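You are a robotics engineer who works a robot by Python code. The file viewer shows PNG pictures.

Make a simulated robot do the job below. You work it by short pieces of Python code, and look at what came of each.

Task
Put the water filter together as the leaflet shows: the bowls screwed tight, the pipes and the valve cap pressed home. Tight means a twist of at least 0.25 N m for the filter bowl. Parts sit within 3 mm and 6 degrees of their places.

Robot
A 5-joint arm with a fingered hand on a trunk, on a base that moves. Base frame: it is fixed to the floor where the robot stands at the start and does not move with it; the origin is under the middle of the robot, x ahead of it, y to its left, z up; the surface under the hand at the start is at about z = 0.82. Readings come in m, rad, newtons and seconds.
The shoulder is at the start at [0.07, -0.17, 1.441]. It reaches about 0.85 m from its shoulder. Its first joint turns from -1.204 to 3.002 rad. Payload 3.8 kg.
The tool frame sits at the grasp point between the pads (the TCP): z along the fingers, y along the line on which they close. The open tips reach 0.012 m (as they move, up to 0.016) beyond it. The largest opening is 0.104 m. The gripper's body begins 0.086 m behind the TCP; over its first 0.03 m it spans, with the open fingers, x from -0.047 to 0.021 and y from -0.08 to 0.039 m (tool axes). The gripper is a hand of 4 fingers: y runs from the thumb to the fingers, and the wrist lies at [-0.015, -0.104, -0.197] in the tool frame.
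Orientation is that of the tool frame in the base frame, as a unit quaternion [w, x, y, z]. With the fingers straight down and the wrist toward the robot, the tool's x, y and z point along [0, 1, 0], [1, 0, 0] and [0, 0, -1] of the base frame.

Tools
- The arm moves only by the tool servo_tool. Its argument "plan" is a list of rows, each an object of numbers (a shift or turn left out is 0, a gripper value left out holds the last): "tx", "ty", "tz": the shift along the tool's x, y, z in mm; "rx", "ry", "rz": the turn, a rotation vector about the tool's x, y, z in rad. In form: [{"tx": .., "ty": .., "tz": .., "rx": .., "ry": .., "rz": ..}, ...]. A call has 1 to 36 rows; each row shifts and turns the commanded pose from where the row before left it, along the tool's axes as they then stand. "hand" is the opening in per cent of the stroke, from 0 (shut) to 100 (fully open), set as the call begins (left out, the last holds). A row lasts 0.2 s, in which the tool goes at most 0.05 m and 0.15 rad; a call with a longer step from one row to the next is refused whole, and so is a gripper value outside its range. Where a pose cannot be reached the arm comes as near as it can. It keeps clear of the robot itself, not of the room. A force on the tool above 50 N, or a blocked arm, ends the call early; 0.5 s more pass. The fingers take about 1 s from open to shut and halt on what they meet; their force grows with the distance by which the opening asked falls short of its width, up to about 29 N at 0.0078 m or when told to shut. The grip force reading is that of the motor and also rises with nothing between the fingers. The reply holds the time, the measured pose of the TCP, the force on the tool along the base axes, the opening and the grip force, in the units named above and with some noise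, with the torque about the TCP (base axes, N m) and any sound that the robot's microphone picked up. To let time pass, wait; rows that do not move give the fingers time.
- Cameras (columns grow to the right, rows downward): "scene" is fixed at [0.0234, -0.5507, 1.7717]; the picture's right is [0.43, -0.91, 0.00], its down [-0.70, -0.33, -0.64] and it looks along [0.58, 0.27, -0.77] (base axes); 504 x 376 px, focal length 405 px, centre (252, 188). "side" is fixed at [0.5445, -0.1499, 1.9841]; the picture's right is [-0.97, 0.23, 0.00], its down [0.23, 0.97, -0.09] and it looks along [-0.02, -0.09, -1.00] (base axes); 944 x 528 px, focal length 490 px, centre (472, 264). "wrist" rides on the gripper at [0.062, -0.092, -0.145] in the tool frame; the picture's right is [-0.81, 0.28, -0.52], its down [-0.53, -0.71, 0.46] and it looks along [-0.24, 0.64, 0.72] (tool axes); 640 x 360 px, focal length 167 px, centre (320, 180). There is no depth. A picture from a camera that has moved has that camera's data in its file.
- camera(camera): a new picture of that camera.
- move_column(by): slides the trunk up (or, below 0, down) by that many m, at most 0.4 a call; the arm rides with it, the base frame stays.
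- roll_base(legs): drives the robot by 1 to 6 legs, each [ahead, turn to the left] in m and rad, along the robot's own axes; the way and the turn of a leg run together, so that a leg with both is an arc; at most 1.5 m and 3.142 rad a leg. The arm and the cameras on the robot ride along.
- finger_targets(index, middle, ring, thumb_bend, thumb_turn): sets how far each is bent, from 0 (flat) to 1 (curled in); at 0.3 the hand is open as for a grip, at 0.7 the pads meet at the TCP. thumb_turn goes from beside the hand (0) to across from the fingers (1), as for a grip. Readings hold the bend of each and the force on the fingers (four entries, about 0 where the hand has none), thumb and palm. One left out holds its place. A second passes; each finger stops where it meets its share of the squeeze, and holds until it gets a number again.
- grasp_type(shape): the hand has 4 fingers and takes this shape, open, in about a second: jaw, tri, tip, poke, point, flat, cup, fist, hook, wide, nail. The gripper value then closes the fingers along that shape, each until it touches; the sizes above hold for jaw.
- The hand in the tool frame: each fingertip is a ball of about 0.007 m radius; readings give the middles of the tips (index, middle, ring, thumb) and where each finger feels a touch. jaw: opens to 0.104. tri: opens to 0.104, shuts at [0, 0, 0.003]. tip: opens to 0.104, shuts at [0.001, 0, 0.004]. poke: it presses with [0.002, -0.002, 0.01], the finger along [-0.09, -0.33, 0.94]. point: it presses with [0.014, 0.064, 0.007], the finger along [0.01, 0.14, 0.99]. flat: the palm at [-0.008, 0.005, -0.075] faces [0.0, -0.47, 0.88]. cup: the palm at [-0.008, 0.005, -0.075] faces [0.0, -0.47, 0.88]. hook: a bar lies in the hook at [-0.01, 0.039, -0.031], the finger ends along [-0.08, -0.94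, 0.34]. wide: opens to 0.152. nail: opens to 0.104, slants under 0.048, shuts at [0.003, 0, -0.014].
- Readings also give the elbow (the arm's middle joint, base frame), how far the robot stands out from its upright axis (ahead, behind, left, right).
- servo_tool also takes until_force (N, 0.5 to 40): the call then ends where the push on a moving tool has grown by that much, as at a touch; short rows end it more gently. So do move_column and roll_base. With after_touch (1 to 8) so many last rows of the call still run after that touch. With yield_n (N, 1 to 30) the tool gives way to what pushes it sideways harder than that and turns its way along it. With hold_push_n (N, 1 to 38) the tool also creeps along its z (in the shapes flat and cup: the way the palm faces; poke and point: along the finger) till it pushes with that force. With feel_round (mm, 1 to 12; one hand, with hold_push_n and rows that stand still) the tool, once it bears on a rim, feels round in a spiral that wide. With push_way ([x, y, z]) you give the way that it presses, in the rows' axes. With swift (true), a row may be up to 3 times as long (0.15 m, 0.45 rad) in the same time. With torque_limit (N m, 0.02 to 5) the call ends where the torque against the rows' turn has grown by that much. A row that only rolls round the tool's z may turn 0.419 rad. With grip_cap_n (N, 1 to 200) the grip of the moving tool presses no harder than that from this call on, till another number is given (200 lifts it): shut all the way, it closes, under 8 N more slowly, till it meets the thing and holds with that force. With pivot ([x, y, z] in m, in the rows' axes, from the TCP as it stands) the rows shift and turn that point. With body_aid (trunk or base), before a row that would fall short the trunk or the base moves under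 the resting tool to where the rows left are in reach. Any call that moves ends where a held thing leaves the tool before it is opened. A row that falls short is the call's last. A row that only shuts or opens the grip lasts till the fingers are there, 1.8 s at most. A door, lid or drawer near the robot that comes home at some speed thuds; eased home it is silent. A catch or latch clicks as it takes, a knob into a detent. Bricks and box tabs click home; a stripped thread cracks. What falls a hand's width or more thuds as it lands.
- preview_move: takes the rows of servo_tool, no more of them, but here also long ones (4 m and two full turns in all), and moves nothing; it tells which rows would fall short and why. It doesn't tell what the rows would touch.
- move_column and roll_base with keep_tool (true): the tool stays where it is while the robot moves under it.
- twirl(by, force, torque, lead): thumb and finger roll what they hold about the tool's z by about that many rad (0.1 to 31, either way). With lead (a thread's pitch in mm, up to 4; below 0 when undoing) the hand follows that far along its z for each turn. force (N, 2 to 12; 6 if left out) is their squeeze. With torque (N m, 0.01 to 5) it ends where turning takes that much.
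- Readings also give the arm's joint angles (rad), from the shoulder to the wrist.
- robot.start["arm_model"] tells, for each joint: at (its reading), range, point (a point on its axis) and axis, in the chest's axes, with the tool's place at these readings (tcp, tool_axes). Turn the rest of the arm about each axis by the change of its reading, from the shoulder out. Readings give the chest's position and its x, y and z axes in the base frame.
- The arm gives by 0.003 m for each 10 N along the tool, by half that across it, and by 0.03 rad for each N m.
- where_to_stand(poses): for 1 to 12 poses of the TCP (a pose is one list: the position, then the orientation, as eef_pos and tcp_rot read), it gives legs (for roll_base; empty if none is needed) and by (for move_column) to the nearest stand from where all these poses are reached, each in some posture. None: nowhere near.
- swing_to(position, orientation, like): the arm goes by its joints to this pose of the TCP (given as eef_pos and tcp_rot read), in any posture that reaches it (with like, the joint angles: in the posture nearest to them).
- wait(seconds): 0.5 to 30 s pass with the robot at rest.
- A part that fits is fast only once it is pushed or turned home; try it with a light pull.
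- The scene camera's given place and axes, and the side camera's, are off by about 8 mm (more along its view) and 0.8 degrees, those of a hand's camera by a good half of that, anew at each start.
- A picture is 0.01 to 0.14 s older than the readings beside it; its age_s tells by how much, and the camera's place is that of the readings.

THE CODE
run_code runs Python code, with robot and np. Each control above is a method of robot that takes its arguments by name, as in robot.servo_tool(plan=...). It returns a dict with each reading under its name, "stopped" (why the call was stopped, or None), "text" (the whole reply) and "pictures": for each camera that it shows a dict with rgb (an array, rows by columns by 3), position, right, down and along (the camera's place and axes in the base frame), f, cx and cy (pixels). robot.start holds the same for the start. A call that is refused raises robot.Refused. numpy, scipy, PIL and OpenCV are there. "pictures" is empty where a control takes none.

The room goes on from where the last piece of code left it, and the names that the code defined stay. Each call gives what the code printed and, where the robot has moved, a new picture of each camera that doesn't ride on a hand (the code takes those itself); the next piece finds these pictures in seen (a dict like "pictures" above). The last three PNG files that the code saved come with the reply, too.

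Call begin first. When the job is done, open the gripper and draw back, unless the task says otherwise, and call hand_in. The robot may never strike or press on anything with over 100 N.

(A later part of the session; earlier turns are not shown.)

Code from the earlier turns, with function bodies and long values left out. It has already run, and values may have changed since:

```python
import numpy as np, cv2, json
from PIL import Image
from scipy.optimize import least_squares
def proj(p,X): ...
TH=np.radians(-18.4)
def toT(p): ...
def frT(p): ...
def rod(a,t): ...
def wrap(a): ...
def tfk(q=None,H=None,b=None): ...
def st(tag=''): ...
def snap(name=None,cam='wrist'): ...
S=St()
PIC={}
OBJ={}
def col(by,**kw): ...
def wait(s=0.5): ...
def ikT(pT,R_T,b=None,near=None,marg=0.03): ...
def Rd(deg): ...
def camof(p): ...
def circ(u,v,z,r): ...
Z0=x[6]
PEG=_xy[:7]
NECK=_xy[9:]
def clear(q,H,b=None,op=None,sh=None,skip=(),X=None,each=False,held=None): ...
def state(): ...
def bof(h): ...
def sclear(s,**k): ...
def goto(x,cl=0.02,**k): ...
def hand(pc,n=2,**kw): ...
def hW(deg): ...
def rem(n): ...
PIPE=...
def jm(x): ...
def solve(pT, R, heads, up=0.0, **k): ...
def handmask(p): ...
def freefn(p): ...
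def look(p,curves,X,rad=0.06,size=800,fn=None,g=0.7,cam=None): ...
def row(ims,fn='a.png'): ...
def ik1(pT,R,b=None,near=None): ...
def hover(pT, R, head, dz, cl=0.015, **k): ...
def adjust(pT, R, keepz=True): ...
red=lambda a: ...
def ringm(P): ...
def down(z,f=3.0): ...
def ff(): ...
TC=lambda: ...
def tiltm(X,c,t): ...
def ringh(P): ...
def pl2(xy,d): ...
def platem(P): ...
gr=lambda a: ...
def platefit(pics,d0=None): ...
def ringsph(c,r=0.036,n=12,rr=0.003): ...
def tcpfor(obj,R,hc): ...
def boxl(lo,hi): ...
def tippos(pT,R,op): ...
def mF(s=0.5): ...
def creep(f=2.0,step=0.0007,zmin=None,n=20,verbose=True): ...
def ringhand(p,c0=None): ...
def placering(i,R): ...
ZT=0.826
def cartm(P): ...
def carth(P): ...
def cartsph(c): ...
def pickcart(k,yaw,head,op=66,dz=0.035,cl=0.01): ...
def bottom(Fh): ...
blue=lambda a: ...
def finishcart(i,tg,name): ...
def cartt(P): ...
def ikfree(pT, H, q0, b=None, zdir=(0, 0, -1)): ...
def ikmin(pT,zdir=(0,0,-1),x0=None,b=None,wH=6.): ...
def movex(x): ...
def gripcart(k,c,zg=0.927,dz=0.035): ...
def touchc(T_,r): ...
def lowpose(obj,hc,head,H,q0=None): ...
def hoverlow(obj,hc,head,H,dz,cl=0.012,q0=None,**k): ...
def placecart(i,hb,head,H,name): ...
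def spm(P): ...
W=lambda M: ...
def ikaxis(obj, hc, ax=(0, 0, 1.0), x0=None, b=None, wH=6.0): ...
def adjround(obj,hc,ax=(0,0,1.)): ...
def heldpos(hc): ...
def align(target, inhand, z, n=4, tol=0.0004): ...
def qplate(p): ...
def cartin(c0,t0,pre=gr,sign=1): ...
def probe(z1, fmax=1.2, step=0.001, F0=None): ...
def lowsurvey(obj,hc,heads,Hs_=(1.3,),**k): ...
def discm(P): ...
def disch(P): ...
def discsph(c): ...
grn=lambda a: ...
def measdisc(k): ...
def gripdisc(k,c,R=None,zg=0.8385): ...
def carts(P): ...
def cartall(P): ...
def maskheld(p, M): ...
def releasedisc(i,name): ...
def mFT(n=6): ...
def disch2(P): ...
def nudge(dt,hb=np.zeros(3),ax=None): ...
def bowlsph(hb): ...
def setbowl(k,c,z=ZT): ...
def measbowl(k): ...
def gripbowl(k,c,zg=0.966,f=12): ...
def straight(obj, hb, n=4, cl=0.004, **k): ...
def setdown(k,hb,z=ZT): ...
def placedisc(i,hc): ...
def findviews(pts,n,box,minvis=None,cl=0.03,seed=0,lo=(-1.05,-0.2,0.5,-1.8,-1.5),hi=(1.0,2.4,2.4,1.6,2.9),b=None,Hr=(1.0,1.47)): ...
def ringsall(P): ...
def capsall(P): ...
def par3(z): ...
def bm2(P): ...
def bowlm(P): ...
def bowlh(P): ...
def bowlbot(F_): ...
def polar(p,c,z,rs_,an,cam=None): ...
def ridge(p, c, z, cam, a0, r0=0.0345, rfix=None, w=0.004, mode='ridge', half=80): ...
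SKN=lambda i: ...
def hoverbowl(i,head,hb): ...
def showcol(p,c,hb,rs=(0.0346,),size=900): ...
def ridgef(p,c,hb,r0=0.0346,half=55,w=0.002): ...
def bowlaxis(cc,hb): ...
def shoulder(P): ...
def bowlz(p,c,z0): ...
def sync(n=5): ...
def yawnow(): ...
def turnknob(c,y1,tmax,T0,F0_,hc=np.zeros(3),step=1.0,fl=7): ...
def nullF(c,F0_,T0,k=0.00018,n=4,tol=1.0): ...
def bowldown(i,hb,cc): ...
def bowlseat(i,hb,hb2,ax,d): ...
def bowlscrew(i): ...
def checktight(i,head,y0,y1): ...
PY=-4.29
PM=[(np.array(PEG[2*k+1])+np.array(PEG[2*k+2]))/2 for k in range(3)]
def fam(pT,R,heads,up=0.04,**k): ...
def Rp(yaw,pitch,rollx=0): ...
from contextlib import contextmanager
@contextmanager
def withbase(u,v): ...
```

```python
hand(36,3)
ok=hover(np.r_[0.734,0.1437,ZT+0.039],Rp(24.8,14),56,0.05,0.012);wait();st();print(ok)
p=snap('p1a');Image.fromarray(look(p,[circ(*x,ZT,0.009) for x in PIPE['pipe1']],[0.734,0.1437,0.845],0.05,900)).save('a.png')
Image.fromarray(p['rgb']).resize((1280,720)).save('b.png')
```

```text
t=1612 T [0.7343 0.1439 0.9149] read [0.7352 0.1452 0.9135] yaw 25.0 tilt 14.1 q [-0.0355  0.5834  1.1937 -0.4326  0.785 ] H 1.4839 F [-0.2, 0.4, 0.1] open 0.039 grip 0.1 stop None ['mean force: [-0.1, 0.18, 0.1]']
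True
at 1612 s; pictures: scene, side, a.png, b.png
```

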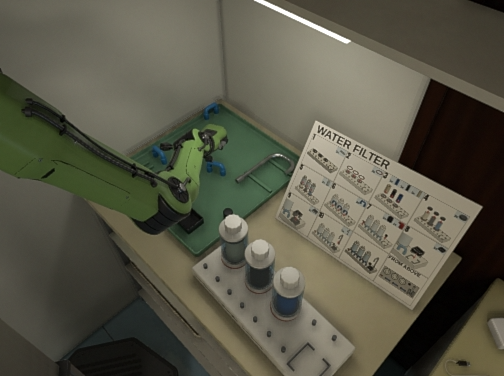

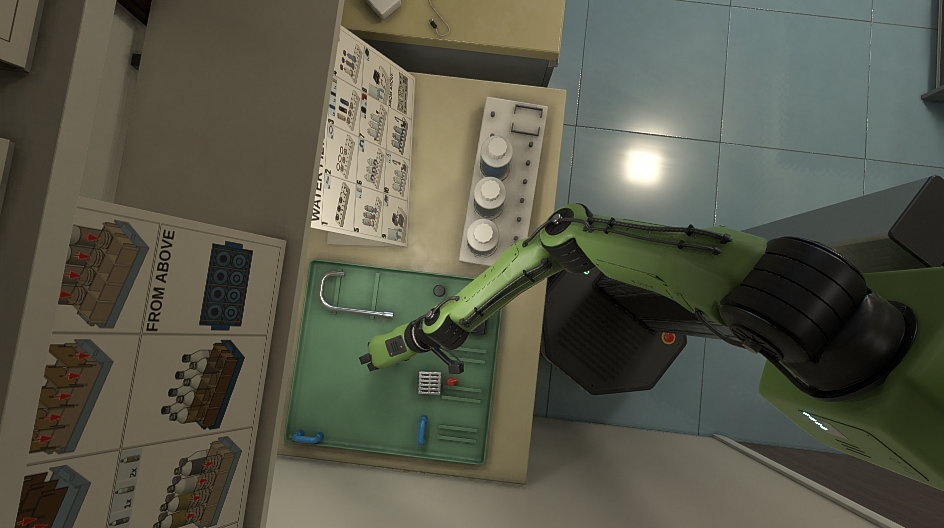

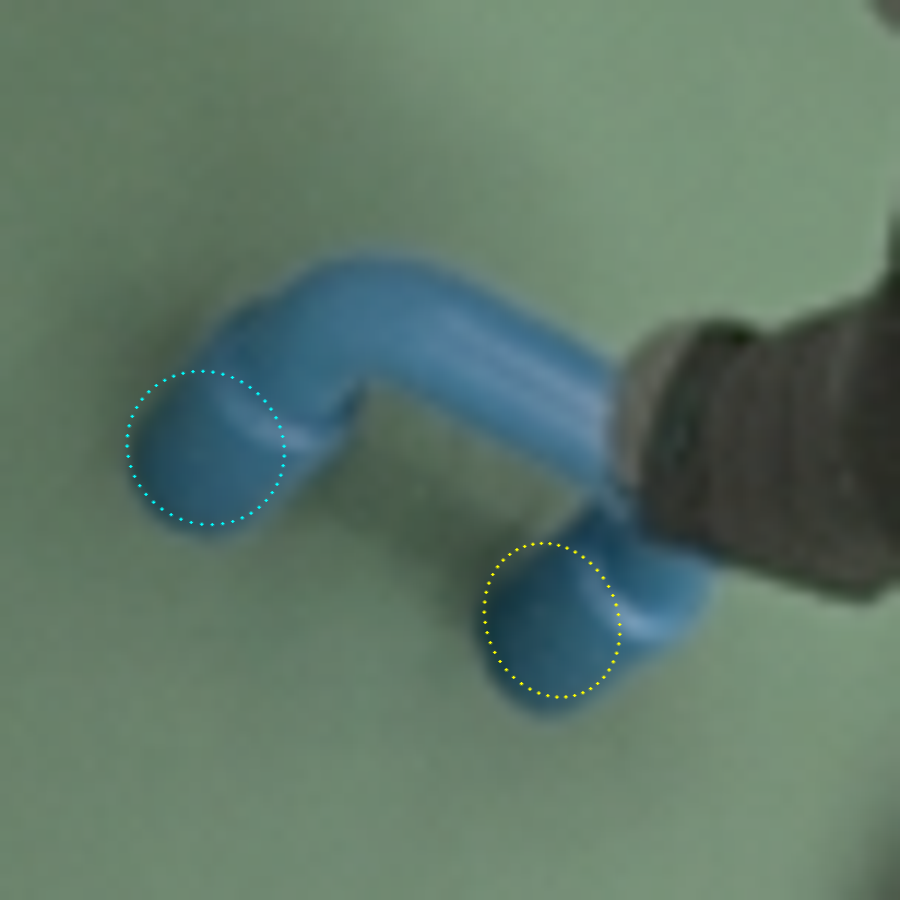

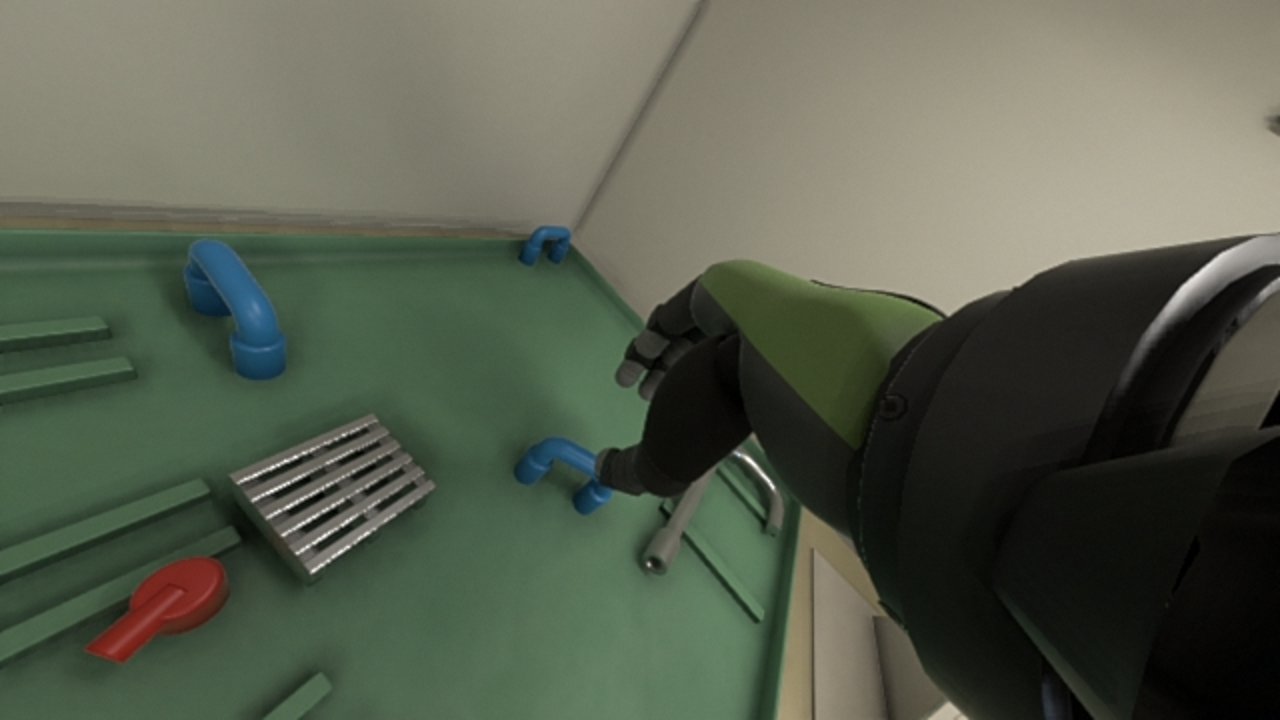

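```python
from scipy.spatial.transform import Rotation as Rot
_an=np.linspace(0,2*np.pi,20,endpoint=False)
def ring3(c,n,r):
    n=np.array(n,float)/np.linalg.norm(n);a=np.cross(n,[0,1.,0] if abs(n[1])<0.9 else [1.,0,0]);a/=np.linalg.norm(a);b=np.cross(n,a)
    return np.array(c)+r*(np.outer(np.cos(_an),a)+np.outer(np.sin(_an),b))
def tube(cl,r):
    cl=np.array(cl);t=np.gradient(cl,axis=0);R_=[ring3(c_,n_,r) for c_,n_ in zip(cl,t)]
    return [np.r_[R_[i],R_[i+1]] for i in range(len(R_)-1)]
def pipeloc(G):
    h=0.0225;rb=G['rb'];ht=G['ht'];a=np.linspace(0,np.pi/2,7)
    L_=np.r_[[[h,0,G['hs']-0.002]],[[h,0,ht-rb-0.0002]],np.c_[h-rb+rb*np.cos(a),0*a,ht-rb+rb*np.sin(a)],[[h-rb-0.0005,0,ht]]]
    cl=np.r_[L_,(L_*[-1,1,1])[::-1]]
    return tube(cl,G['rt'])+[np.r_[ring3([s*h,0,0],[0,0,1],G['rs']),ring3([s*h,0,G['hs']],[0,0,1],G['rs'])] for s in (1,-1)]
def posed(M,P):
    R_=P.get('R0',np.eye(3))@Rot.from_euler('z',P['a']).as_matrix()@Rot.from_rotvec([*P.get('t',(0,0)),0]).as_matrix()
    return [m@R_.T+np.r_[P['c'],P['z']] for m in M]
def pipem(P): return posed(pipeloc(P),P)
def render(cam,M,box,ss=6,sig=0.7):
    x0,y0,x1,y1=box;im=np.zeros(((y1-y0)*ss,(x1-x0)*ss),np.uint8)
    for m in M:
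        uv=(proj(cam,m)-[x0,y0]+PXO)*ss-0.5
        cv2.fillConvexPoly(im,cv2.convexHull((uv*16).round().astype(np.int32)),255,cv2.LINE_AA,4)
    im=cv2.resize(im.astype(np.float32)/255,(x1-x0,y1-y0),interpolation=cv2.INTER_AREA)
    return cv2.GaussianBlur(im,(0,0),sig)
cam=camof(p);X=cam['position']+cam['along']*0.3;print(proj(cam,X),cam['cx'],cam['cy'])
```

```text
[319.5 179.5] 319.5 179.5
at 1612 s; pictures: none, as the robot has not moved
```

```python
PXO=0.5
def bluem(rgb):
    a=rgb.astype(float);return np.clip(((a[...,2]-a[...,0])/(a[...,2]+a[...,0]+8)+0.02)/0.33,0,1)
def sfit(mf,par,free,pics,mfun,cams=None,wfun=None,prior=None,sigs=(2.0,0.8),quiet=False,marg=8,hand=True):
    keys=list(free);x0=np.concatenate([np.atleast_1d(par[k]) for k in keys]).astype(float)
    sc=np.concatenate([np.ones(np.size(par[k]))*(0.02 if k in('a','t','al') else 0.0005) for k in keys]);x=np.zeros(len(x0))
    pw=np.concatenate([np.ones(np.size(par[k]))/(prior or {}).get(k,1e3) for k in keys])
    def unp(x):
        o=dict(par);i=0;v=x0+x*sc
        for k in keys:
            m=np.size(par[k]);o[k]=v[i:i+m] if np.ndim(par[k]) else v[i];i+=m
        return o
    C=[camof(p) for p in pics] if cams is None else cams
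    for sg in sigs:
        D=[]
        for p,cam in zip(pics,C):
            uv=proj(cam,np.concatenate(mf(unp(x))));h,w=p['rgb'].shape[:2]
            box=(max(0,int(uv[:,0].min())-marg),max(0,int(uv[:,1].min())-marg),min(w,int(uv[:,0].max())+marg),min(h,int(uv[:,1].max())+marg));sl=np.s_[box[1]:box[3],box[0]:box[2]]
            m=mfun(p['rgb']).astype(np.float32);W=np.ones_like(m)
            if hand and 'q' in p: W*=1-cv2.dilate(handmask(p),np.ones((3,3),np.uint8))
            if wfun: W*=wfun(p)
            if sg>0.9: m=cv2.GaussianBlur(m,(0,0),np.sqrt(sg**2-0.64))
            D.append((cam,box,m[sl],W[sl]))
        def f(x):
            M=mf(unp(x));return np.concatenate([((render(cam,M,box,sig=sg)-m)*W).ravel() for cam,box,m,W in D]+[x*sc*pw*0.3])
        def jac(x): return np.stack([(f(x+e*0.4)-f(x-e*0.4))/0.8 for e in np.eye(len(x))],1)
        s=least_squares(f,x,jac,loss='soft_l1',f_scale=0.2,max_nfev=12);x=s.x
    o=unp(x);M=mf(o);ims=[]
    for cam,box,m,W in D:
        rr=render(cam,M,box,sig=0.8);ims.append(cv2.resize((np.stack([m,rr,np.minimum(m,rr)],-1)*(0.35+0.65*W[...,None])*255).astype(np.uint8),(500,500),interpolation=cv2.INTER_NEAREST))
    o['im']=np.hstack(ims);o['err']=np.sum(s.fun**2)/sum((m*W).sum() for _,_,m,W in D)
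    if not quiet: print('sfit err %.3f'%o['err'],{k:np.round(o[k],4).tolist() for k in keys})
    return o
GP=dict(rb=0.011,ht=0.035,hs=0.016,rs=0.009,rt=0.0068)
def pipe0(k): A,B=PIPE[k];d=B-A;return dict(GP,c=(A+B)/2,a=np.arctan2(d[1],d[0]),z=ZT,t=np.zeros(2))
F1_=sfit(pipem,pipe0('pipe1'),['c','a','rb','ht','hs','rs','rt'],[p],bluem)
F2_=sfit(pipem,pipe0('pipe2'),['c','a','rb','ht','hs','rs','rt'],[p],bluem)
Image.fromarray(np.hstack([F1_['im'],F2_['im']])).save('a.png')
```

```text
sfit err 0.024 {'c': [0.7326, 0.1424], 'a': 1.988, 'rb': 0.0079, 'ht': 0.0392, 'hs': 0.0206, 'rs': 0.0097, 'rt': 0.0069}
sfit err 0.018 {'c': [0.6498, 0.3144], 'a': 1.5362, 'rb': 0.0098, 'ht': 0.0405, 'hs': 0.0227, 'rs': 0.0093, 'rt': 0.0067}
at 1612 s; pictures: a.png
```

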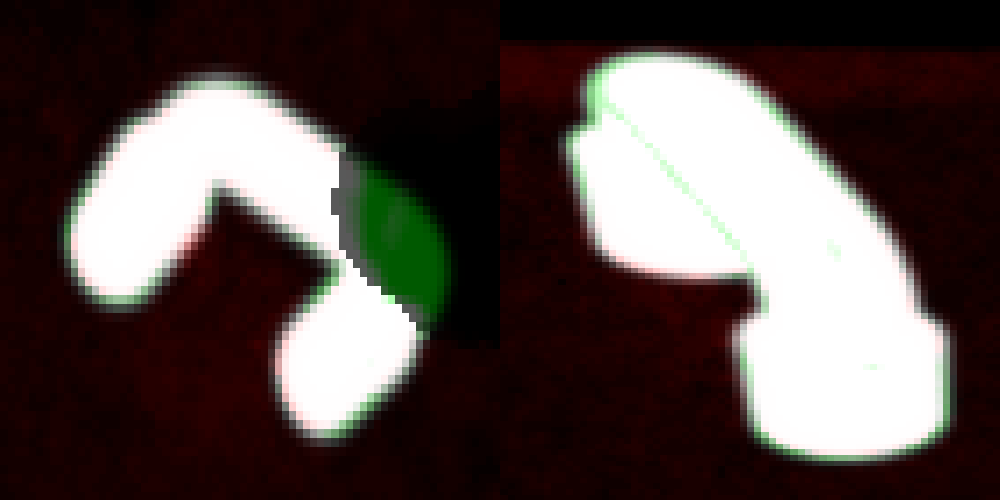

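```python
GP=dict(rb=0.009,ht=0.0398,hs=0.0215,rs=0.0095,rt=0.0068)
PIN=np.array([0,0,0.0035])
def pipesph(Ph):
    R_=Ph['R0']@Rot.from_euler('z',Ph['a']).as_matrix()@Rot.from_rotvec([*Ph['t'],0]).as_matrix()
    L_=np.array([[s*0.0225,0,z,r_] for s in (1,-1) for z,r_ in ((0.007,0.0105),(0.018,0.0105),(0.035,0.008))]+[[x,0,0.04,0.007] for x in (-0.011,0,0.011)])
    return np.c_[L_[:,:3]@R_.T+np.r_[Ph['c'],Ph['z']],L_[:,3]]
def totool(P):
    pT,Rt=tfk();o=dict(P);X=Rt.T@(np.r_[P['c'],P['z']]-pT);o['c']=X[:2];o['z']=X[2]
    o['R0']=Rt.T@P.get('R0',np.eye(3))@Rot.from_euler('z',P['a']).as_matrix()@Rot.from_rotvec([*P.get('t',(0,0)),0]).as_matrix();o['a']=0.0;o['t']=np.zeros(2);return o
def grippipe(k,P,pitch=14,f=20,yaw=None):
    y=wrap((P['a']-np.pi/2-np.radians(yawnow()))*2)/2;y=yawnow()+np.degrees(y) if yaw is None else yaw
    R=Rp(y,pitch);tgt=np.r_[P['c'],P['z']+P['ht']]-R@PIN;dz=tfk()[0][2]-tgt[2]
    try: x=ik1(tgt+[0,0,0.03],R);assert abs(x[5]-S.H)<0.08;adjust(tgt+[0,0,0.03],R)
    except AssertionError:
        print('yaw left as is');ax=R.T@[0,0,-1.];adjround(np.r_[P['c'],P['z']+P['ht']+0.03],PIN,ax)
    wait();p=snap();P=sfit(pipem,P,['c','a'],[p],bluem);e=P['c']-heldpos(PIN)[:2];print('err',e,np.degrees(P['a'])-90-yawnow())
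    if np.linalg.norm(e)>0.0007: adjround(np.r_[P['c'],heldpos(PIN)[2]],PIN,R.T@[0,0,-1.])
    r=down(tgt[2],4);assert not r['stopped'];print(mF())
    hand(0,4,grip_cap_n=f);wait(0.6);st();S.op=0.016
    Ph=totool(P);rem(k);col(0.01);wait();col(0.025);wait();st();S.held=pipesph(Ph);return Ph
Ph=grippipe('pipe1',dict(GP,c=F1_['c'],a=F1_['a'],z=ZT,t=np.zeros(2)))
p=snap('p1h');print({k:np.round(Ph[k],4) for k in('c','z','R0')})
Ph1=sfit(pipem,Ph,['c','z','a','t'],[p],bluem,cams=[TC()],prior=dict(c=0.002,z=0.001,a=0.03,t=0.05))
Image.fromarray(np.hstack([Ph1['im'],look(p,[],[0,0,0.02],0.045,500,cam=TC())])).save('a.png')
```

```text
sfit err 0.028 {'c': [0.733, 0.1427], 'a': 1.9958}
err [0.0005 0.0001] 0.29296091694557447
[0.1108 0.1739 0.45  ]
 t=1620 T [0.7317 0.1424 0.8694] read [0.7314 0.1435 0.8698] yaw 24.0 tilt 14.1 q [-0.0782  0.6181  1.3065 -0.5192  0.8366] H 1.4176 F [0.4, 0.3, -0.1] open 0.0074 grip 20.0 stop None ['mean force: [-0.02, 0.05, 0.55]', 'touch: [[0.0076, 0.005, 0.004], [-0.013, 0.0015, 0.0031], -, [0.0003, -0.0107, 0.0032]]']
 t=1623 T [0.7317 0.1426 0.9044] read [0.7316 0.144  0.9051] yaw 24.0 tilt 14.1 q [-0.0779  0.6179  1.3065 -0.5192  0.8365] H 1.4526 F [0.1, -0.3, -0.6] open 0.0058 grip 20.5 stop None ['mean force: [-0.46, -0.24, -0.77]', 'touch: [[0.0069, 0.0026, 0.0035], [-0.0061, 0.0029, 0.0032], -, [-0.0006, -0.0106, 0.0029]]']
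{'c': array([-0.0002, -0.0093]), 'z': np.float64(0.0424), 'R0': array([[ 1.    , -0.0055, -0.0008],
       [-0.0051, -0.9701,  0.2428],
       [-0.0021, -0.2428, -0.9701]])}
sfit err 0.044 {'c': [-0.0009, -0.0072], 'z': 0.0465, 'a': 0.0765, 't': [-0.1283, 0.0198]}
at 1623 s; pictures: scene, side, a.png
```

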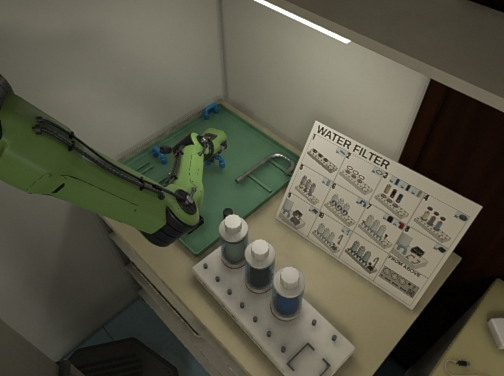

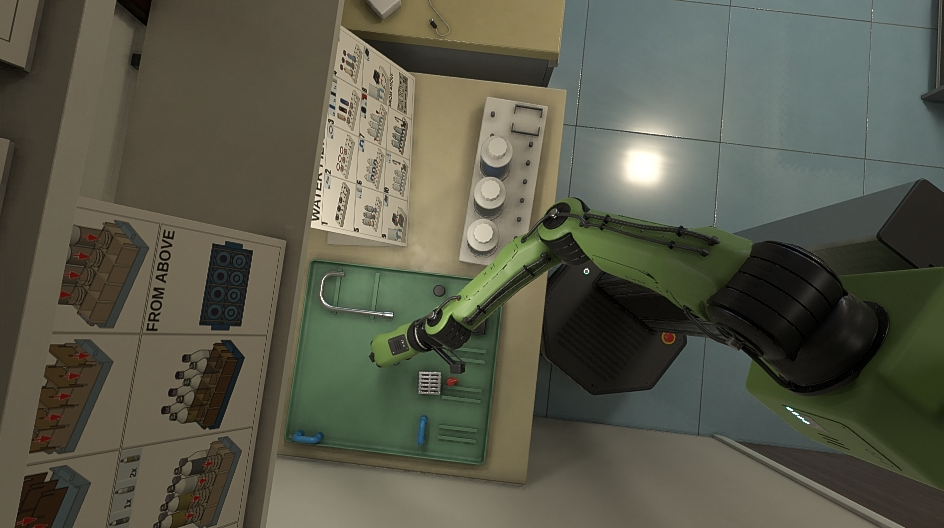

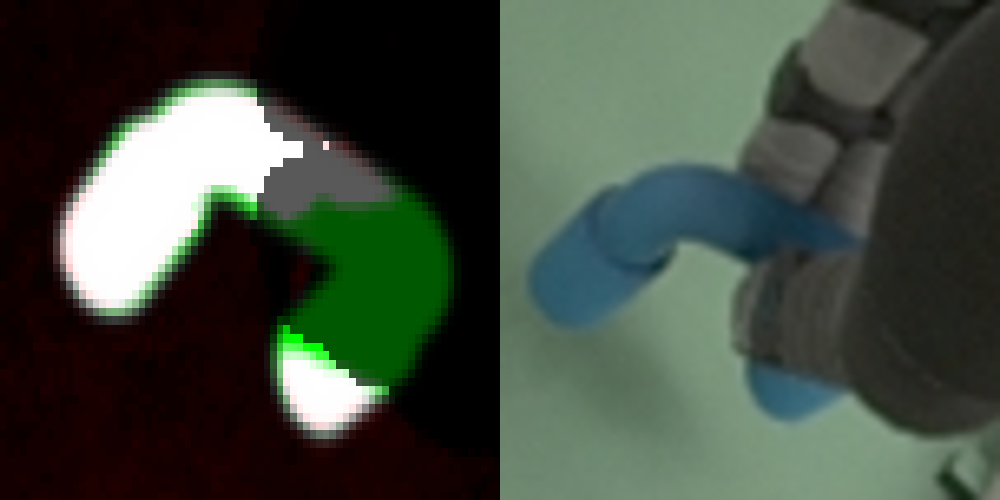

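```python
R0P=np.array([[1.,0,0],[0,-1,0],[0,0,-1]])
def pipeh(P):
    # held pipe: c,z = middle of the top tube (tool frame); al = lean of the legs about the tube
    R_=Rot.from_euler('zy',[P['a'],P['b']]).as_matrix()@rod(np.array([1.,0,0]),P['al'])@R0P
    return [(m-[0,0,P['ht']])@R_.T+np.r_[P['c'],P['z']] for m in pipeloc(P)]
def pipeframe(P):
    R_=Rot.from_euler('zy',[P['a'],P['b']]).as_matrix()@rod(np.array([1.,0,0]),P['al'])@R0P
    return np.r_[P['c'],P['z']]-R_[:,2]*P['ht'],R_
def touches(n=4):
    T_=[]
    for i in range(n):
        col(0.001 if i%2==0 else -0.001);T_.append(S.r['touch']);T_.append(wait()['touch'])
    return [np.median([t[j] for t in T_ if t[j] is not None],0) if any(t[j] is not None for t in T_) else None for j in range(4)]
def pipein(pics,tc,al=np.radians(14),quiet=False):
    fi=(tc[0]+tc[1])/2;m=(fi+tc[3])/2;a=np.arctan2(tc[0][1]-tc[1][1],tc[0][0]-tc[1][0])
    P=dict(GP,c=np.array([0.,m[1]]),z=m[2],a=a*0.3,b=0.0,al=al,x=0.0,y=m[1])
    mf=lambda P:pipeh(dict(P,c=np.array([P['x'],P['y']])))
    o=sfit(mf,P,['x','y','z','a','b','al','rs','rt'],pics,bluem,cams=[TC()]*len(pics),prior=dict(x=0.003,y=0.0002,z=0.0002,a=0.02,b=0.01,al=0.3,rs=0.0003,rt=0.0003),quiet=quiet)
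    o['c']=np.array([o['x'],o['y']]);return o
tc=touches();print([None if t is None else t.round(4) for t in tc])
p=snap();Pn=pipein([p],tc);print(pipeframe(Pn),np.degrees(Pn['al']))
Image.fromarray(Pn['im']).save('a.png')
```

```text
[array([0.0077, 0.0024, 0.004 ]), array([-0.012 ,  0.0002,  0.0022]), None, array([-0.0012, -0.0111,  0.003 ])]
sfit err 0.049 {'x': -0.0016, 'y': -0.0042, 'z': 0.003, 'a': -0.2132, 'b': 0.0009, 'al': 0.097, 'rs': 0.009, 'rt': 0.0062}
(array([-0.0024, -0.0079,  0.0426]), array([[ 0.9774, -0.2106,  0.0196],
       [-0.2115, -0.9728,  0.0947],
       [-0.0008, -0.0967, -0.9953]])) 5.558180100506446
at 1628 s; pictures: scene, side, a.png
```

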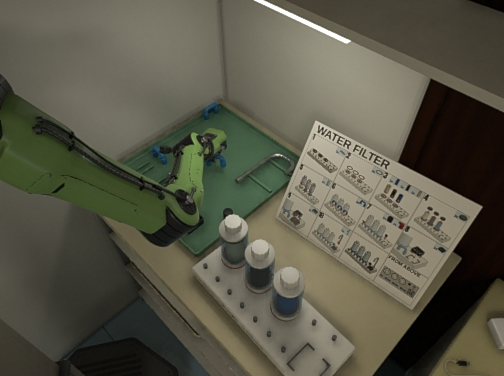

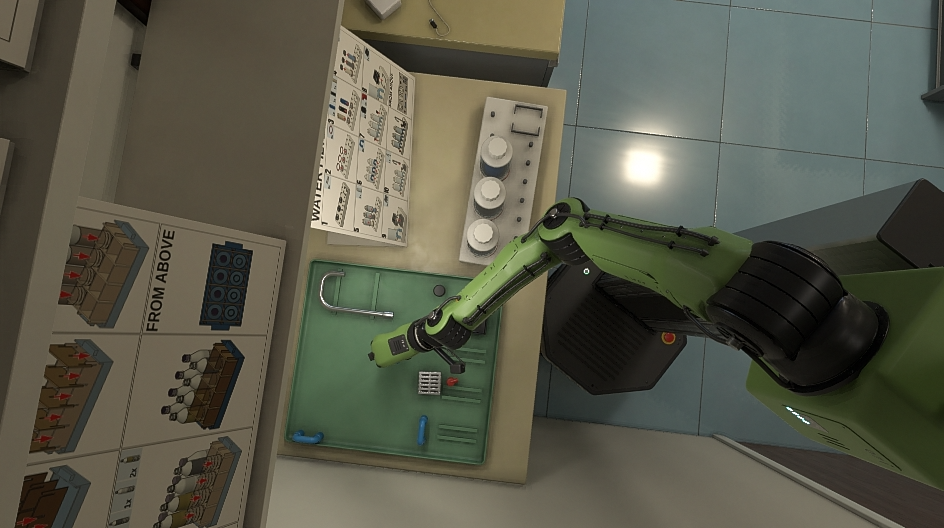

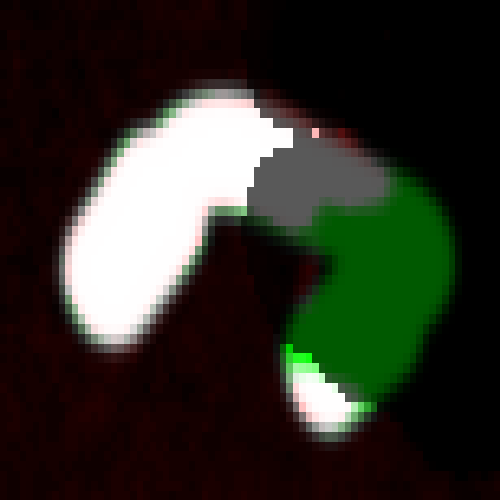

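```python
ims=[look(PIC['p1h'],[],[0,0,0.02],0.045,500,cam=TC()),look(p,[],[0,0,0.02],0.045,500,cam=TC())]
r=wait(3);print(r['text']);p2=snap();ims.append(look(p2,[],[0,0,0.02],0.045,500,cam=TC()))
Image.fromarray(np.hstack(ims)).save('a.png')
```

```text
time_s: 1630.9
eef_pos: [0.7389, -0.0956, 0.9054]
tcp_rot: [0.082, 0.666, 0.736, 0.091]
ft_force: [0.5, -0.4, -0.4]
mean force: [0.03, 0.16, -0.25]
torque: [-0.03, 0.0, -0.03]
opening: 0.0056
gripper_force: 20.0
shape: tri
bend: [0.7, 0.7, 1.0, 0.64, 1.0]
finger forces: [9.2, 9.7, 0.1, 0.0, 19.0, 0.1]
fingertips: [[0.0076, 0.0063, 0.0025], [-0.0078, 0.0061, 0.0031], [-0.0249, -0.0038, -0.0651], [0.0007, -0.0152, 0.0031]]
touch: [[0.0087, 0.0023, 0.0025], [-0.0071, 0.0018, 0.0027], -, [0.0007, -0.011, 0.0028]]
joint angles: [-0.079, 0.618, 0.0, 1.309, 0.0, -0.52, 0.838]
elbow: [0.3518, -0.2344, 1.1747]
trunk travel left (down, up): [-0.906, 0.034]
robot x, y, heading: [0.0682, 0.0136, 0.651]
stands out: [0.506, 0.272, 0.309, 0.535]
chest position: [0.0662, 0.0094, 1.4529]
chest axes: [[0.7951, 0.6065, 0.0], [-0.6065, 0.7951, 0.0003], [0.0002, -0.0002, 1.0]]
at 1631 s; pictures: scene, side, a.png
```

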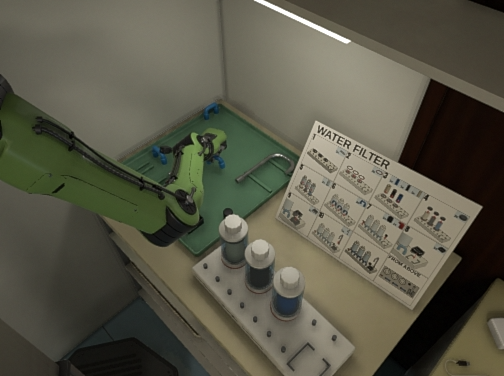

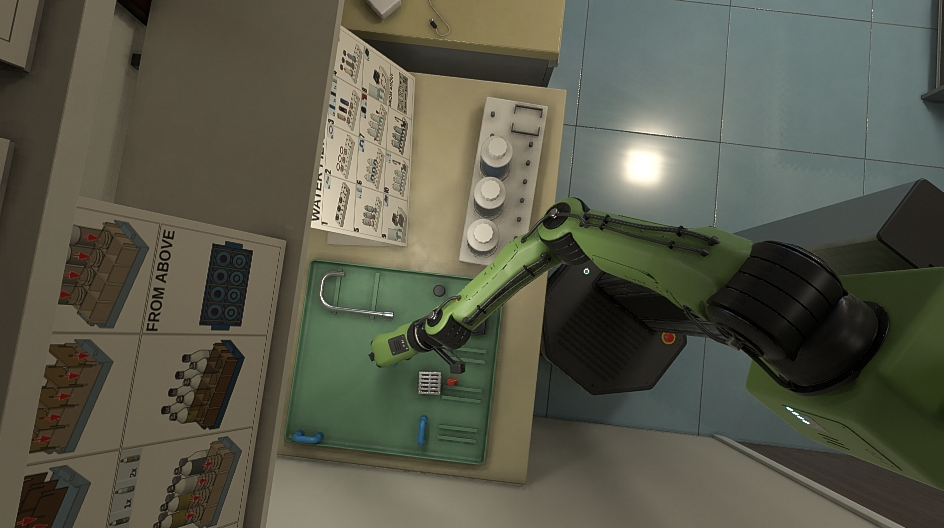

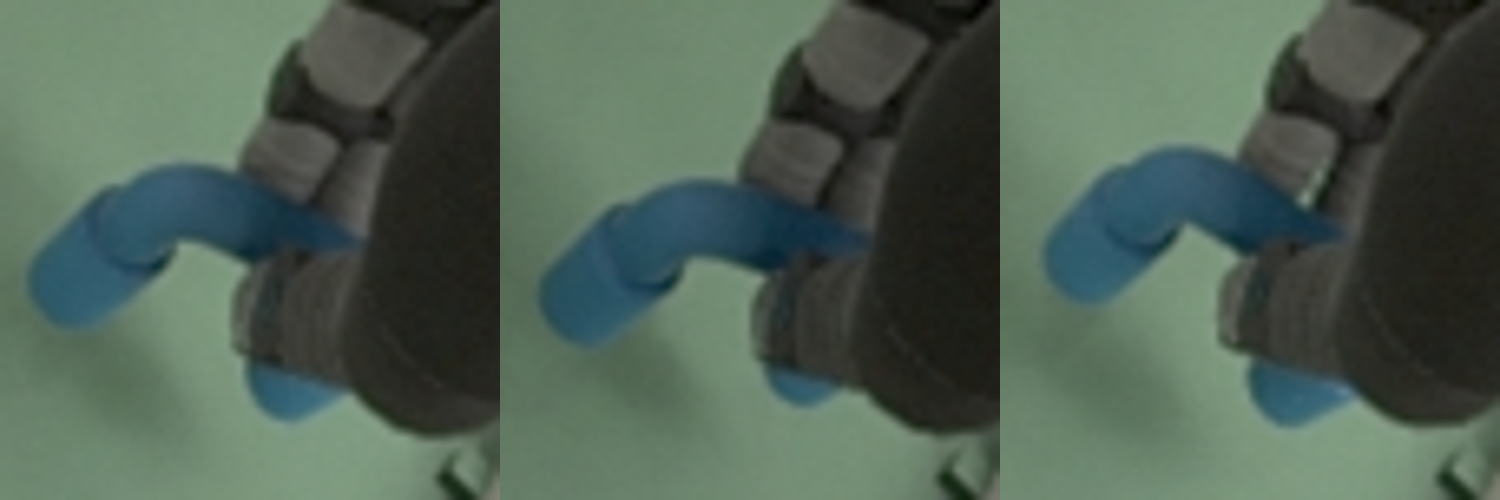

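```python
col(-0.028)
def stab(n=6,fit=True):
    out=[]
    for i in range(n):
        r=wait(0.6);p=snap();ft=np.array(r['fingertips'])
        P=dict(GP,x=0.,y=(ft[0,1]+ft[1,1])/4+ft[3,1]/2,z=0.003,a=0.0,b=0.0,al=0.15,rs=0.009,rt=0.0063)
        o=sfit(lambda P:pipeh(dict(P,c=np.array([P['x'],P['y']]))),P,['x','y','a','al'],[p],bluem,cams=[TC()],prior=dict(y=0.0003),quiet=True)
        print('  x %.1f y %.1f a %.1f al %.1f err %.3f'%(o['x']*1e3,o['y']*1e3,np.degrees(o['a']),np.degrees(o['al']),o['err']),(ft[[0,1,3]]*1e3).round(1).tolist(),r['finger forces'])
for f in (20,10,6):
    hand(0,3,grip_cap_n=f);print('cap',f);stab(5)
```

```text
cap 20
  x 0.5 y -4.2 a 2.4 al 4.3 err 0.045 [[9.3, 6.9, 3.2], [-7.8, 6.1, 3.1], [0.7, -15.2, 3.1]] [8.5, 10.3, 0.0, 0.0, 18.7, 0.0]
  x 0.5 y -4.0 a 4.1 al 3.8 err 0.048 [[7.3, 8.3, 2.7], [-6.1, 6.0, 3.4], [2.7, -15.2, 2.9]] [7.2, 13.0, 0.1, 0.0, 19.3, 0.1]
  x 0.4 y -4.1 a 4.9 al 3.5 err 0.049 [[7.3, 8.3, 2.7], [-6.1, 6.0, 3.4], [2.7, -15.2, 2.9]] [7.2, 12.9, 0.1, 0.0, 19.5, 0.0]
  x 0.4 y -4.1 a 5.2 al 3.4 err 0.049 [[7.3, 8.3, 2.7], [-6.1, 6.0, 3.4], [2.7, -15.2, 2.9]] [7.1, 12.8, 0.1, 0.0, 19.3, 0.0]
  x -1.8 y -3.8 a 6.8 al 5.8 err 0.054 [[7.5, 8.1, 3.8], [-9.0, 5.3, 2.7], [2.7, -15.2, 2.9]] [8.8, 10.1, 0.2, 0.0, 18.7, 0.1]
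cap 10
  x -1.5 y -4.0 a 6.1 al 5.0 err 0.051 [[8.4, 9.7, 4.0], [-10.4, 5.8, 3.6], [0.4, -16.0, 3.0]] [3.4, 5.8, 0.1, 0.1, 9.2, 0.1]
  x -1.5 y -4.0 a 6.1 al 4.9 err 0.051 [[8.4, 9.7, 4.0], [-10.4, 5.8, 3.6], [0.4, -16.0, 3.0]] [3.5, 5.9, 0.1, 0.0, 9.4, 0.0]
  x -1.6 y -4.0 a 5.7 al 4.8 err 0.060 [[8.4, 9.7, 4.0], [-10.4, 5.8, 3.6], [0.4, -16.0, 3.0]] [3.1, 6.0, 0.0, 0.0, 9.1, 0.0]
  x -1.5 y -4.1 a 5.8 al 4.7 err 0.061 [[8.4, 9.7, 4.0], [-10.4, 5.8, 3.6], [0.4, -16.0, 3.0]] [3.2, 6.1, 0.1, 0.1, 9.2, 0.1]
  x -1.5 y -4.0 a 5.6 al 4.9 err 0.061 [[8.4, 9.7, 4.0], [-10.4, 5.8, 3.6], [0.4, -16.0, 3.0]] [3.2, 6.0, 0.1, 0.1, 9.3, 0.1]
cap 6
  x -1.4 y -4.5 a 2.0 al 5.2 err 0.072 [[8.0, 8.2, 4.0], [-9.1, 7.0, 4.0], [-0.7, -17.4, 2.9]] [1.4, 4.5, 0.0, 0.0, 6.0, 0.1]
  x -1.4 y -4.5 a 2.0 al 5.2 err 0.070 [[8.0, 8.2, 4.0], [-9.1, 7.0, 4.0], [-0.7, -17.4, 2.9]] [1.6, 4.5, 0.0, 0.0, 6.1, 0.1]
  x -1.3 y -4.1 a 2.6 al 7.1 err 0.058 [[7.9, 8.5, 3.6], [-9.1, 7.0, 4.0], [0.2, -15.7, 2.7]] [1.6, 4.3, 0.0, 0.1, 5.9, 0.1]
  x -1.3 y -4.0 a 2.7 al 6.7 err 0.070 [[7.9, 8.5, 3.6], [-9.1, 7.0, 4.0], [0.2, -15.7, 2.7]] [1.6, 4.3, 0.1, 0.0, 5.9, 0.1]
  x -1.3 y -4.1 a 2.8 al 6.6 err 0.069 [[7.9, 8.5, 3.6], [-9.1, 7.0, 4.0], [0.2, -15.7, 2.7]] [1.6, 4.4, 0.0, 0.0, 5.9, 0.1]
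at 1644 s; pictures: scene, side
```

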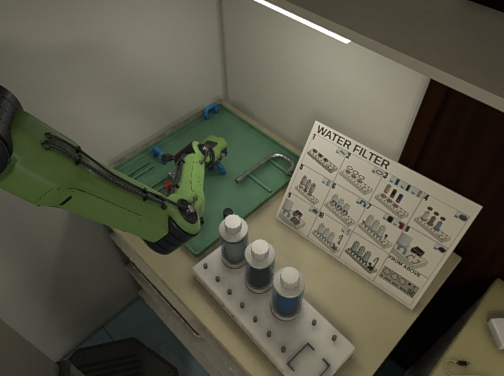

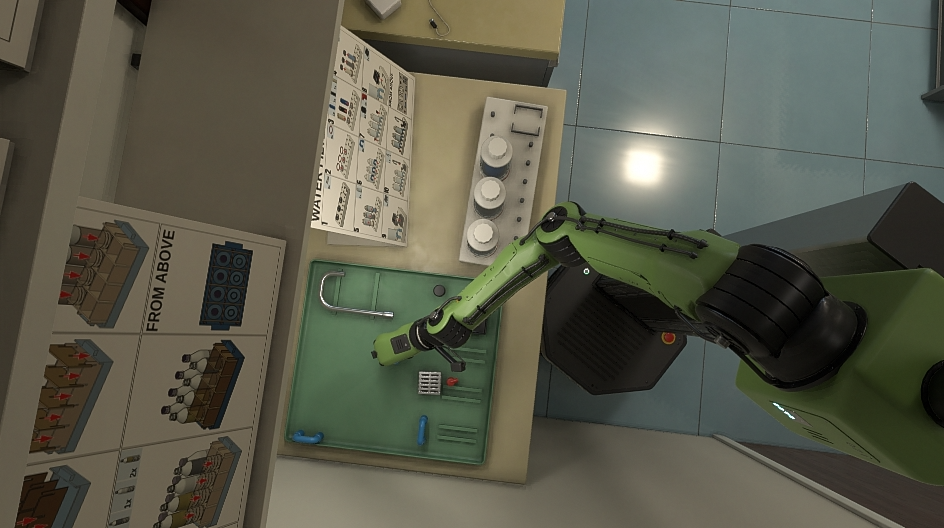

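```python
def pfit(p,P0=None,quiet=True):
    ft=np.array(S.r['fingertips']);P=dict(GP,x=0.,y=(ft[0,1]+ft[1,1])/4+ft[3,1]/2,z=0.003,a=0.0,b=0.0,al=0.2,rs=0.009,rt=0.0063)
    if P0: P.update({k:P0[k] for k in('x','a','al')})
    o=sfit(lambda P:pipeh(dict(P,c=np.array([P['x'],P['y']]))),P,['x','y','a','al','b'],[p],bluem,cams=[TC()],prior=dict(y=0.0003,b=0.01),quiet=True);o['c']=np.array([o['x'],o['y']])
    print('  pipe x %.1f y %.1f a %.1f al %.1f b %.1f err %.3f'%(o['x']*1e3,o['y']*1e3,np.degrees(o['a']),np.degrees(o['al']),np.degrees(o['b']),o['err']));return o
def pipeaxes(Pn):
    hb_,R_=pipeframe(Pn);return hb_,-R_[:,2],R_
col(0.01);wait();Pn=pfit(snap());hb_,ax,R_=pipeaxes(Pn)
adjround(np.r_[heldpos(hb_)[:2],ZT+0.005],hb_,ax);wait();st()
ok,F_=probe(tfk()[0][2]-0.008,1.0,0.001);print('bottom',heldpos(hb_)[2]-ZT)
cpos=heldpos(hb_);d_=tfk()[1]@R_[:,0];hand(30,4);S.held=None;wait();col(0.035);wait();p=snap()
P1=sfit(pipem,dict(GP,c=cpos[:2],a=np.arctan2(d_[1],d_[0]),z=ZT,t=np.zeros(2)),['c','a'],[p],bluem);print(cpos,np.arctan2(d_[1],d_[0]))
Image.fromarray(P1['im']).save('a.png')
```

```text
pipe x 0.2 y -4.3 a 5.4 al 5.3 b -2.7 err 0.054
 t=1648 T [0.7382 0.1433 0.8743] read [0.7374 0.1442 0.8748] yaw 7.8 tilt 5.7 q [ 0.0678  0.5573  1.1788 -0.7432  0.9563] H 1.4435 F [-0.4, 1.0, -0.1] open 0.0067 grip 6.1 stop None ['mean force: [0.16, -0.11, -0.47]', 'touch: [[0.0092, 0.0029, 0.0041], [-0.0091, 0.0012, 0.0032], -, [-0.001, -0.0109, 0.0028]]']
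  contact at 0.8677 [ 0.6 -0.4  3.1]
bottom -0.0014285806178129246
sfit err 0.032 {'c': [0.7344, 0.1425], 'a': 1.6402}
[0.734  0.1431 0.8246] 1.612497919263209
at 1661 s; pictures: scene, side, a.png
```

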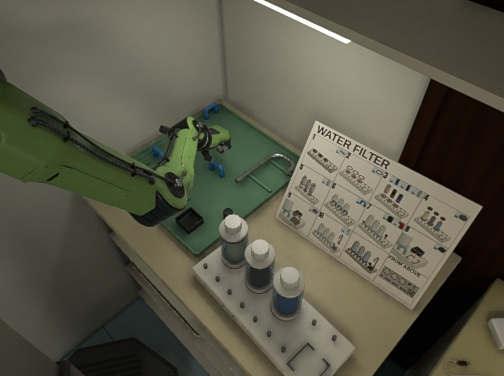

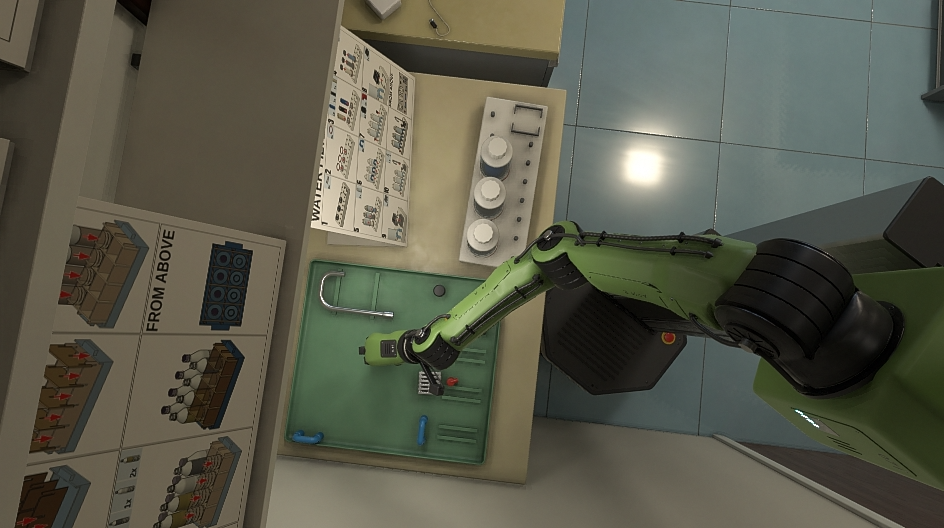

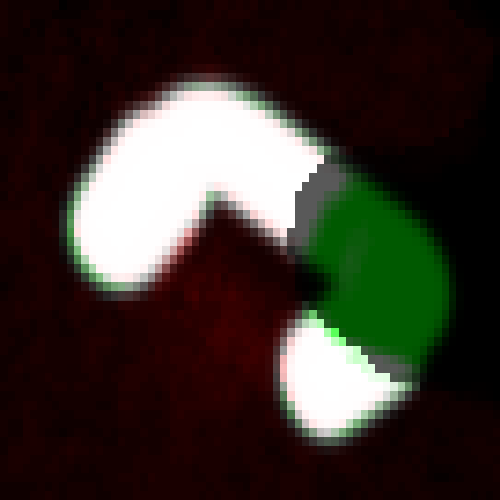

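```python
PIN=np.array([0,-0.0038,0.003])
def hovern(pT,R,head,dz,cl=0.012,pick=None,**k):
    b=bof(hW(head)) if head is not None else S.b;L=[x for x in ikT(pT,R,b,marg=0.04) if x[5]+dz<=1.486 and clear(x[:5],x[5]+dz,b,**k)[0]>cl]
    x=L[0] if pick is None else max(L,key=pick);s=np.r_[x,b[2]];s[5]+=dz
    if abs(b[2]-S.b[2])<0.002: s[6]=S.b[2]
    ok=goto(s,cl,**k)
    if ok and np.linalg.norm(tfk()[0][:2]-np.array(pT)[:2])>0.0004: ok=adjust(np.array(pT)+[0,0,dz],R)
    return ok
def grippipe2(P,head,pitch=16,f=9,yaw=None):
    y=np.degrees(P['a'])-90 if yaw is None else yaw
    R=Rp(y,pitch);tgt=np.r_[P['c'],P['z']+P['ht']]-R@PIN
    assert hovern(tgt,R,head,0.035);wait();p=snap();P=sfit(pipem,P,['c','a'],[p],bluem);e=P['c']-heldpos(PIN)[:2];print('err',e,np.degrees(P['a'])-90-yawnow())
    if np.linalg.norm(e)>0.0006: adjust(tfk()[0]+np.r_[e,0],R)
    r=down(tgt[2],4);assert not r['stopped'];print(mF())
    hand(0,8,grip_cap_n=4);wait(0.6);hand(0,3,grip_cap_n=f);wait();st();S.op=0.018
    S.held=pipesph(totool(P));col(0.01);wait();col(0.02);wait();st();return pfit(snap())
fam([*P1['c'],ZT+0.043],Rp(4,16),range(20,80,6),op=0.03,sh='tri')
```

```text
head 44 [ 0.54  0.55  2.   -1.79  0.6   1.06] jm 0.22 -0.0578 table
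   head 50 [ 0.14  0.71  1.93 -1.44  0.93  1.19] jm 0.56 0.0013 b0
   head 56 [-0.08  0.84  1.86 -1.29  1.2   1.24] jm 0.65 -0.0037 b0
   head 62 [-0.29  0.98  1.81 -1.19  1.47  1.28] jm 0.70 0.0183 b0k
   head 68 [-0.51  1.11  1.77 -1.12  1.77  1.3 ] jm 0.64 0.0277 floor
   head 74 [-0.77  1.26  1.73 -1.07  2.11  1.32] jm 0.39 0.0277 floor
at 1661 s; pictures: none, as the robot has not moved
```

```python
def addpipe(k,P):
    d=np.array([np.cos(P['a']),np.sin(P['a'])])*0.0225
    for j,t in enumerate(np.linspace(-1,1,5)): OBJ['%s:%d'%(k,j)]=[*(P['c']+t*d),0.0095 if j in(0,4) else 0.007,0.82,P['z']+0.047]
addpipe('pipe1',P1);col(0.02);print(sclear(state(),each=3));rem('pipe1');addpipe('pipe1',P1)
R=Rp(np.degrees(P1['a'])-90,16);tgt=np.r_[P1['c'],ZT+GP['ht']]-R@PIN
print(hovern(tgt,R,67,0.045));rem('pipe1')
Pn=grippipe2(dict(GP,c=P1['c'],a=P1['a'],z=ZT,t=np.zeros(2)),None)
Image.fromarray(Pn['im']).save('a.png')
```

```text
{'pipe1:2': 0.0346, 'pipe1:1': 0.0355, 'pipe1:3': 0.0356}
True
sfit err 0.026 {'c': [0.7335, 0.1429], 'a': 1.6398}
err [-0.0006  0.0007] -0.039013287203875535
[-0.2022  0.2594 -0.11  ]
 t=1680 T [0.7366 0.143  0.8694] read [0.7366 0.1439 0.8691] yaw 4.0 tilt 16.0 q [-0.4592  1.0815  1.7629 -1.1297  1.7058] H 1.3015 F [0.5, -0.3, -0.8] open 0.0067 grip 9.3 stop None ['mean force: [0.17, -0.08, -0.03]', 'touch: [[0.0098, 0.0067, 0.0047], [-0.0081, 0.0062, 0.0042], -, [0.0002, -0.0071, 0.0038]]']
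 t=1683 T [0.7372 0.143  0.8994] read [0.7378 0.1428 0.8988] yaw 4.0 tilt 16.0 q [-0.459   1.0814  1.7622 -1.1292  1.7055] H 1.3315 F [0.7, 0.5, -1.4] open 0.0067 grip 9.2 stop None ['mean force: [-0.3, -0.2, -0.42]', 'touch: [[0.0087, 0.0056, 0.004], [-0.0083, 0.0059, 0.0042], -, [0.0, -0.0075, 0.0024]]']
  pipe x 0.4 y -0.5 a -0.9 al 23.8 b 0.1 err 0.018
at 1683 s; pictures: scene, side, a.png
```

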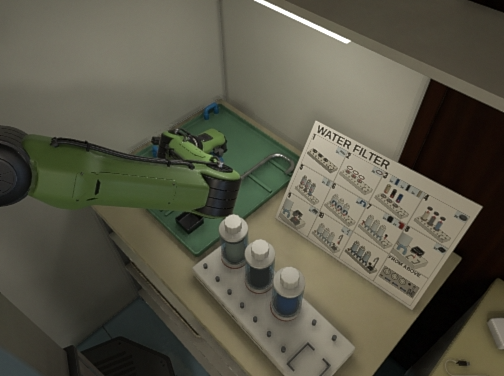

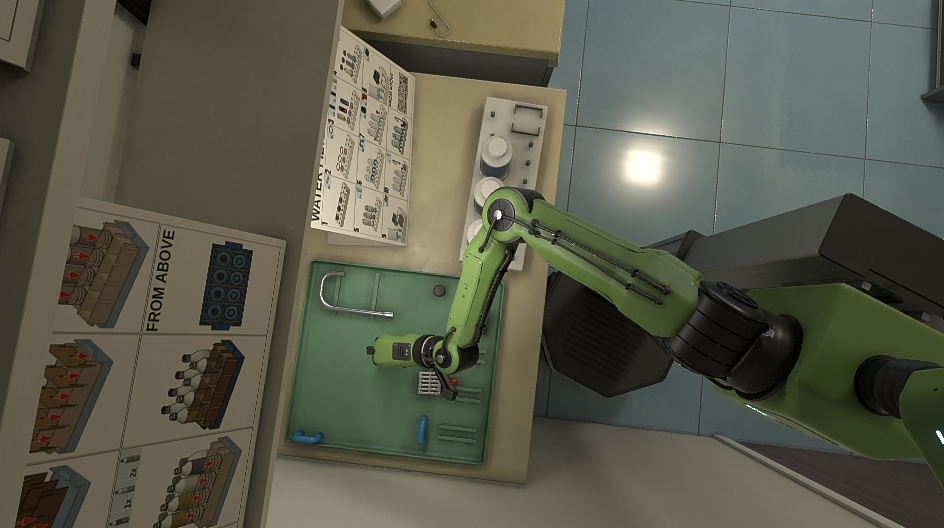

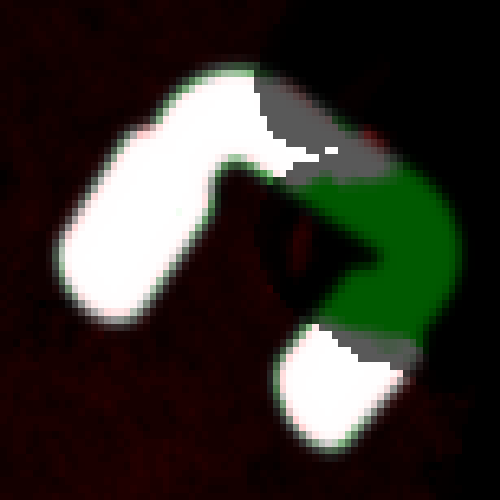

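```python
def Rz(deg): return Rot.from_euler('z',np.radians(deg)).as_matrix()
def pipetool(Pn,cxy,yaw,zb):
    hb_,R_=pipeframe(Pn);R=Rz(yaw+90)@R_.T;return np.r_[cxy,zb]-R@hb_,R
def pipesph2(Pn):
    hb_,R_=pipeframe(Pn)
    L_=np.array([[s*0.0225,0,z,r_] for s in (1,-1) for z,r_ in ((0.007,0.0105),(0.018,0.0105),(0.035,0.008))]+[[x,0,0.04,0.007] for x in (-0.011,0,0.011)])
    return np.c_[L_[:,:3]@R_.T+hb_,L_[:,3]]
S.held=pipesph2(Pn);col(0.08)
pT,R=pipetool(Pn,PM[2],PY,Z0+0.015)
for u in (0.06,0.0,-0.06):
  with withbase(u,0.029):
    print(u);fam(pT,R,range(-16,30,4),skip=('peg5','peg6'))
```

```text
0.06
   head -16 [-0.42  2.1   2.43 -0.66  2.02  1.09] jm 0.09 0.0116 plate
   head -12 [-0.49  1.75  2.41 -0.73  1.7   1.15] jm 0.11 0.0116 plate
   head -8 [-0.52  1.3   2.3  -0.68  1.28  1.23] jm 0.21 0.0116 plate
   head -4 [-0.49  0.78  1.95 -0.4   0.79  1.37] jm 0.57 0.0116 plate
0.0
   head -12 [-0.42  2.26  2.29 -0.58  2.21  1.06] jm 0.22 0.0116 plate
   head -8 [-0.49  1.98  2.3  -0.68  1.96  1.12] jm 0.21 0.0117 plate
   head -4 [-0.51  1.64  2.27 -0.71  1.65  1.18] jm 0.25 0.0117 plate
   head 0 [-0.47  1.12  2.09 -0.61  1.17  1.28] jm 0.42 0.0116 plate
-0.06
   head -8 [-0.46  2.36  2.14 -0.5   2.34  1.05] jm 0.21 0.0117 plate
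   head -4 [-0.52  2.12  2.16 -0.61  2.14  1.1 ] jm 0.35 0.0117 plate
   head 0 [-0.53  1.85  2.15 -0.66  1.9   1.15] jm 0.36 0.0117 plate
   head 4 [-0.51  1.5   2.09 -0.66  1.58  1.21] jm 0.42 0.0117 plate
   head 8 [-0.28  0.7   1.53 -0.27  0.79  1.42] jm 0.87 0.0116 plate
at 1685 s; pictures: scene, side
```

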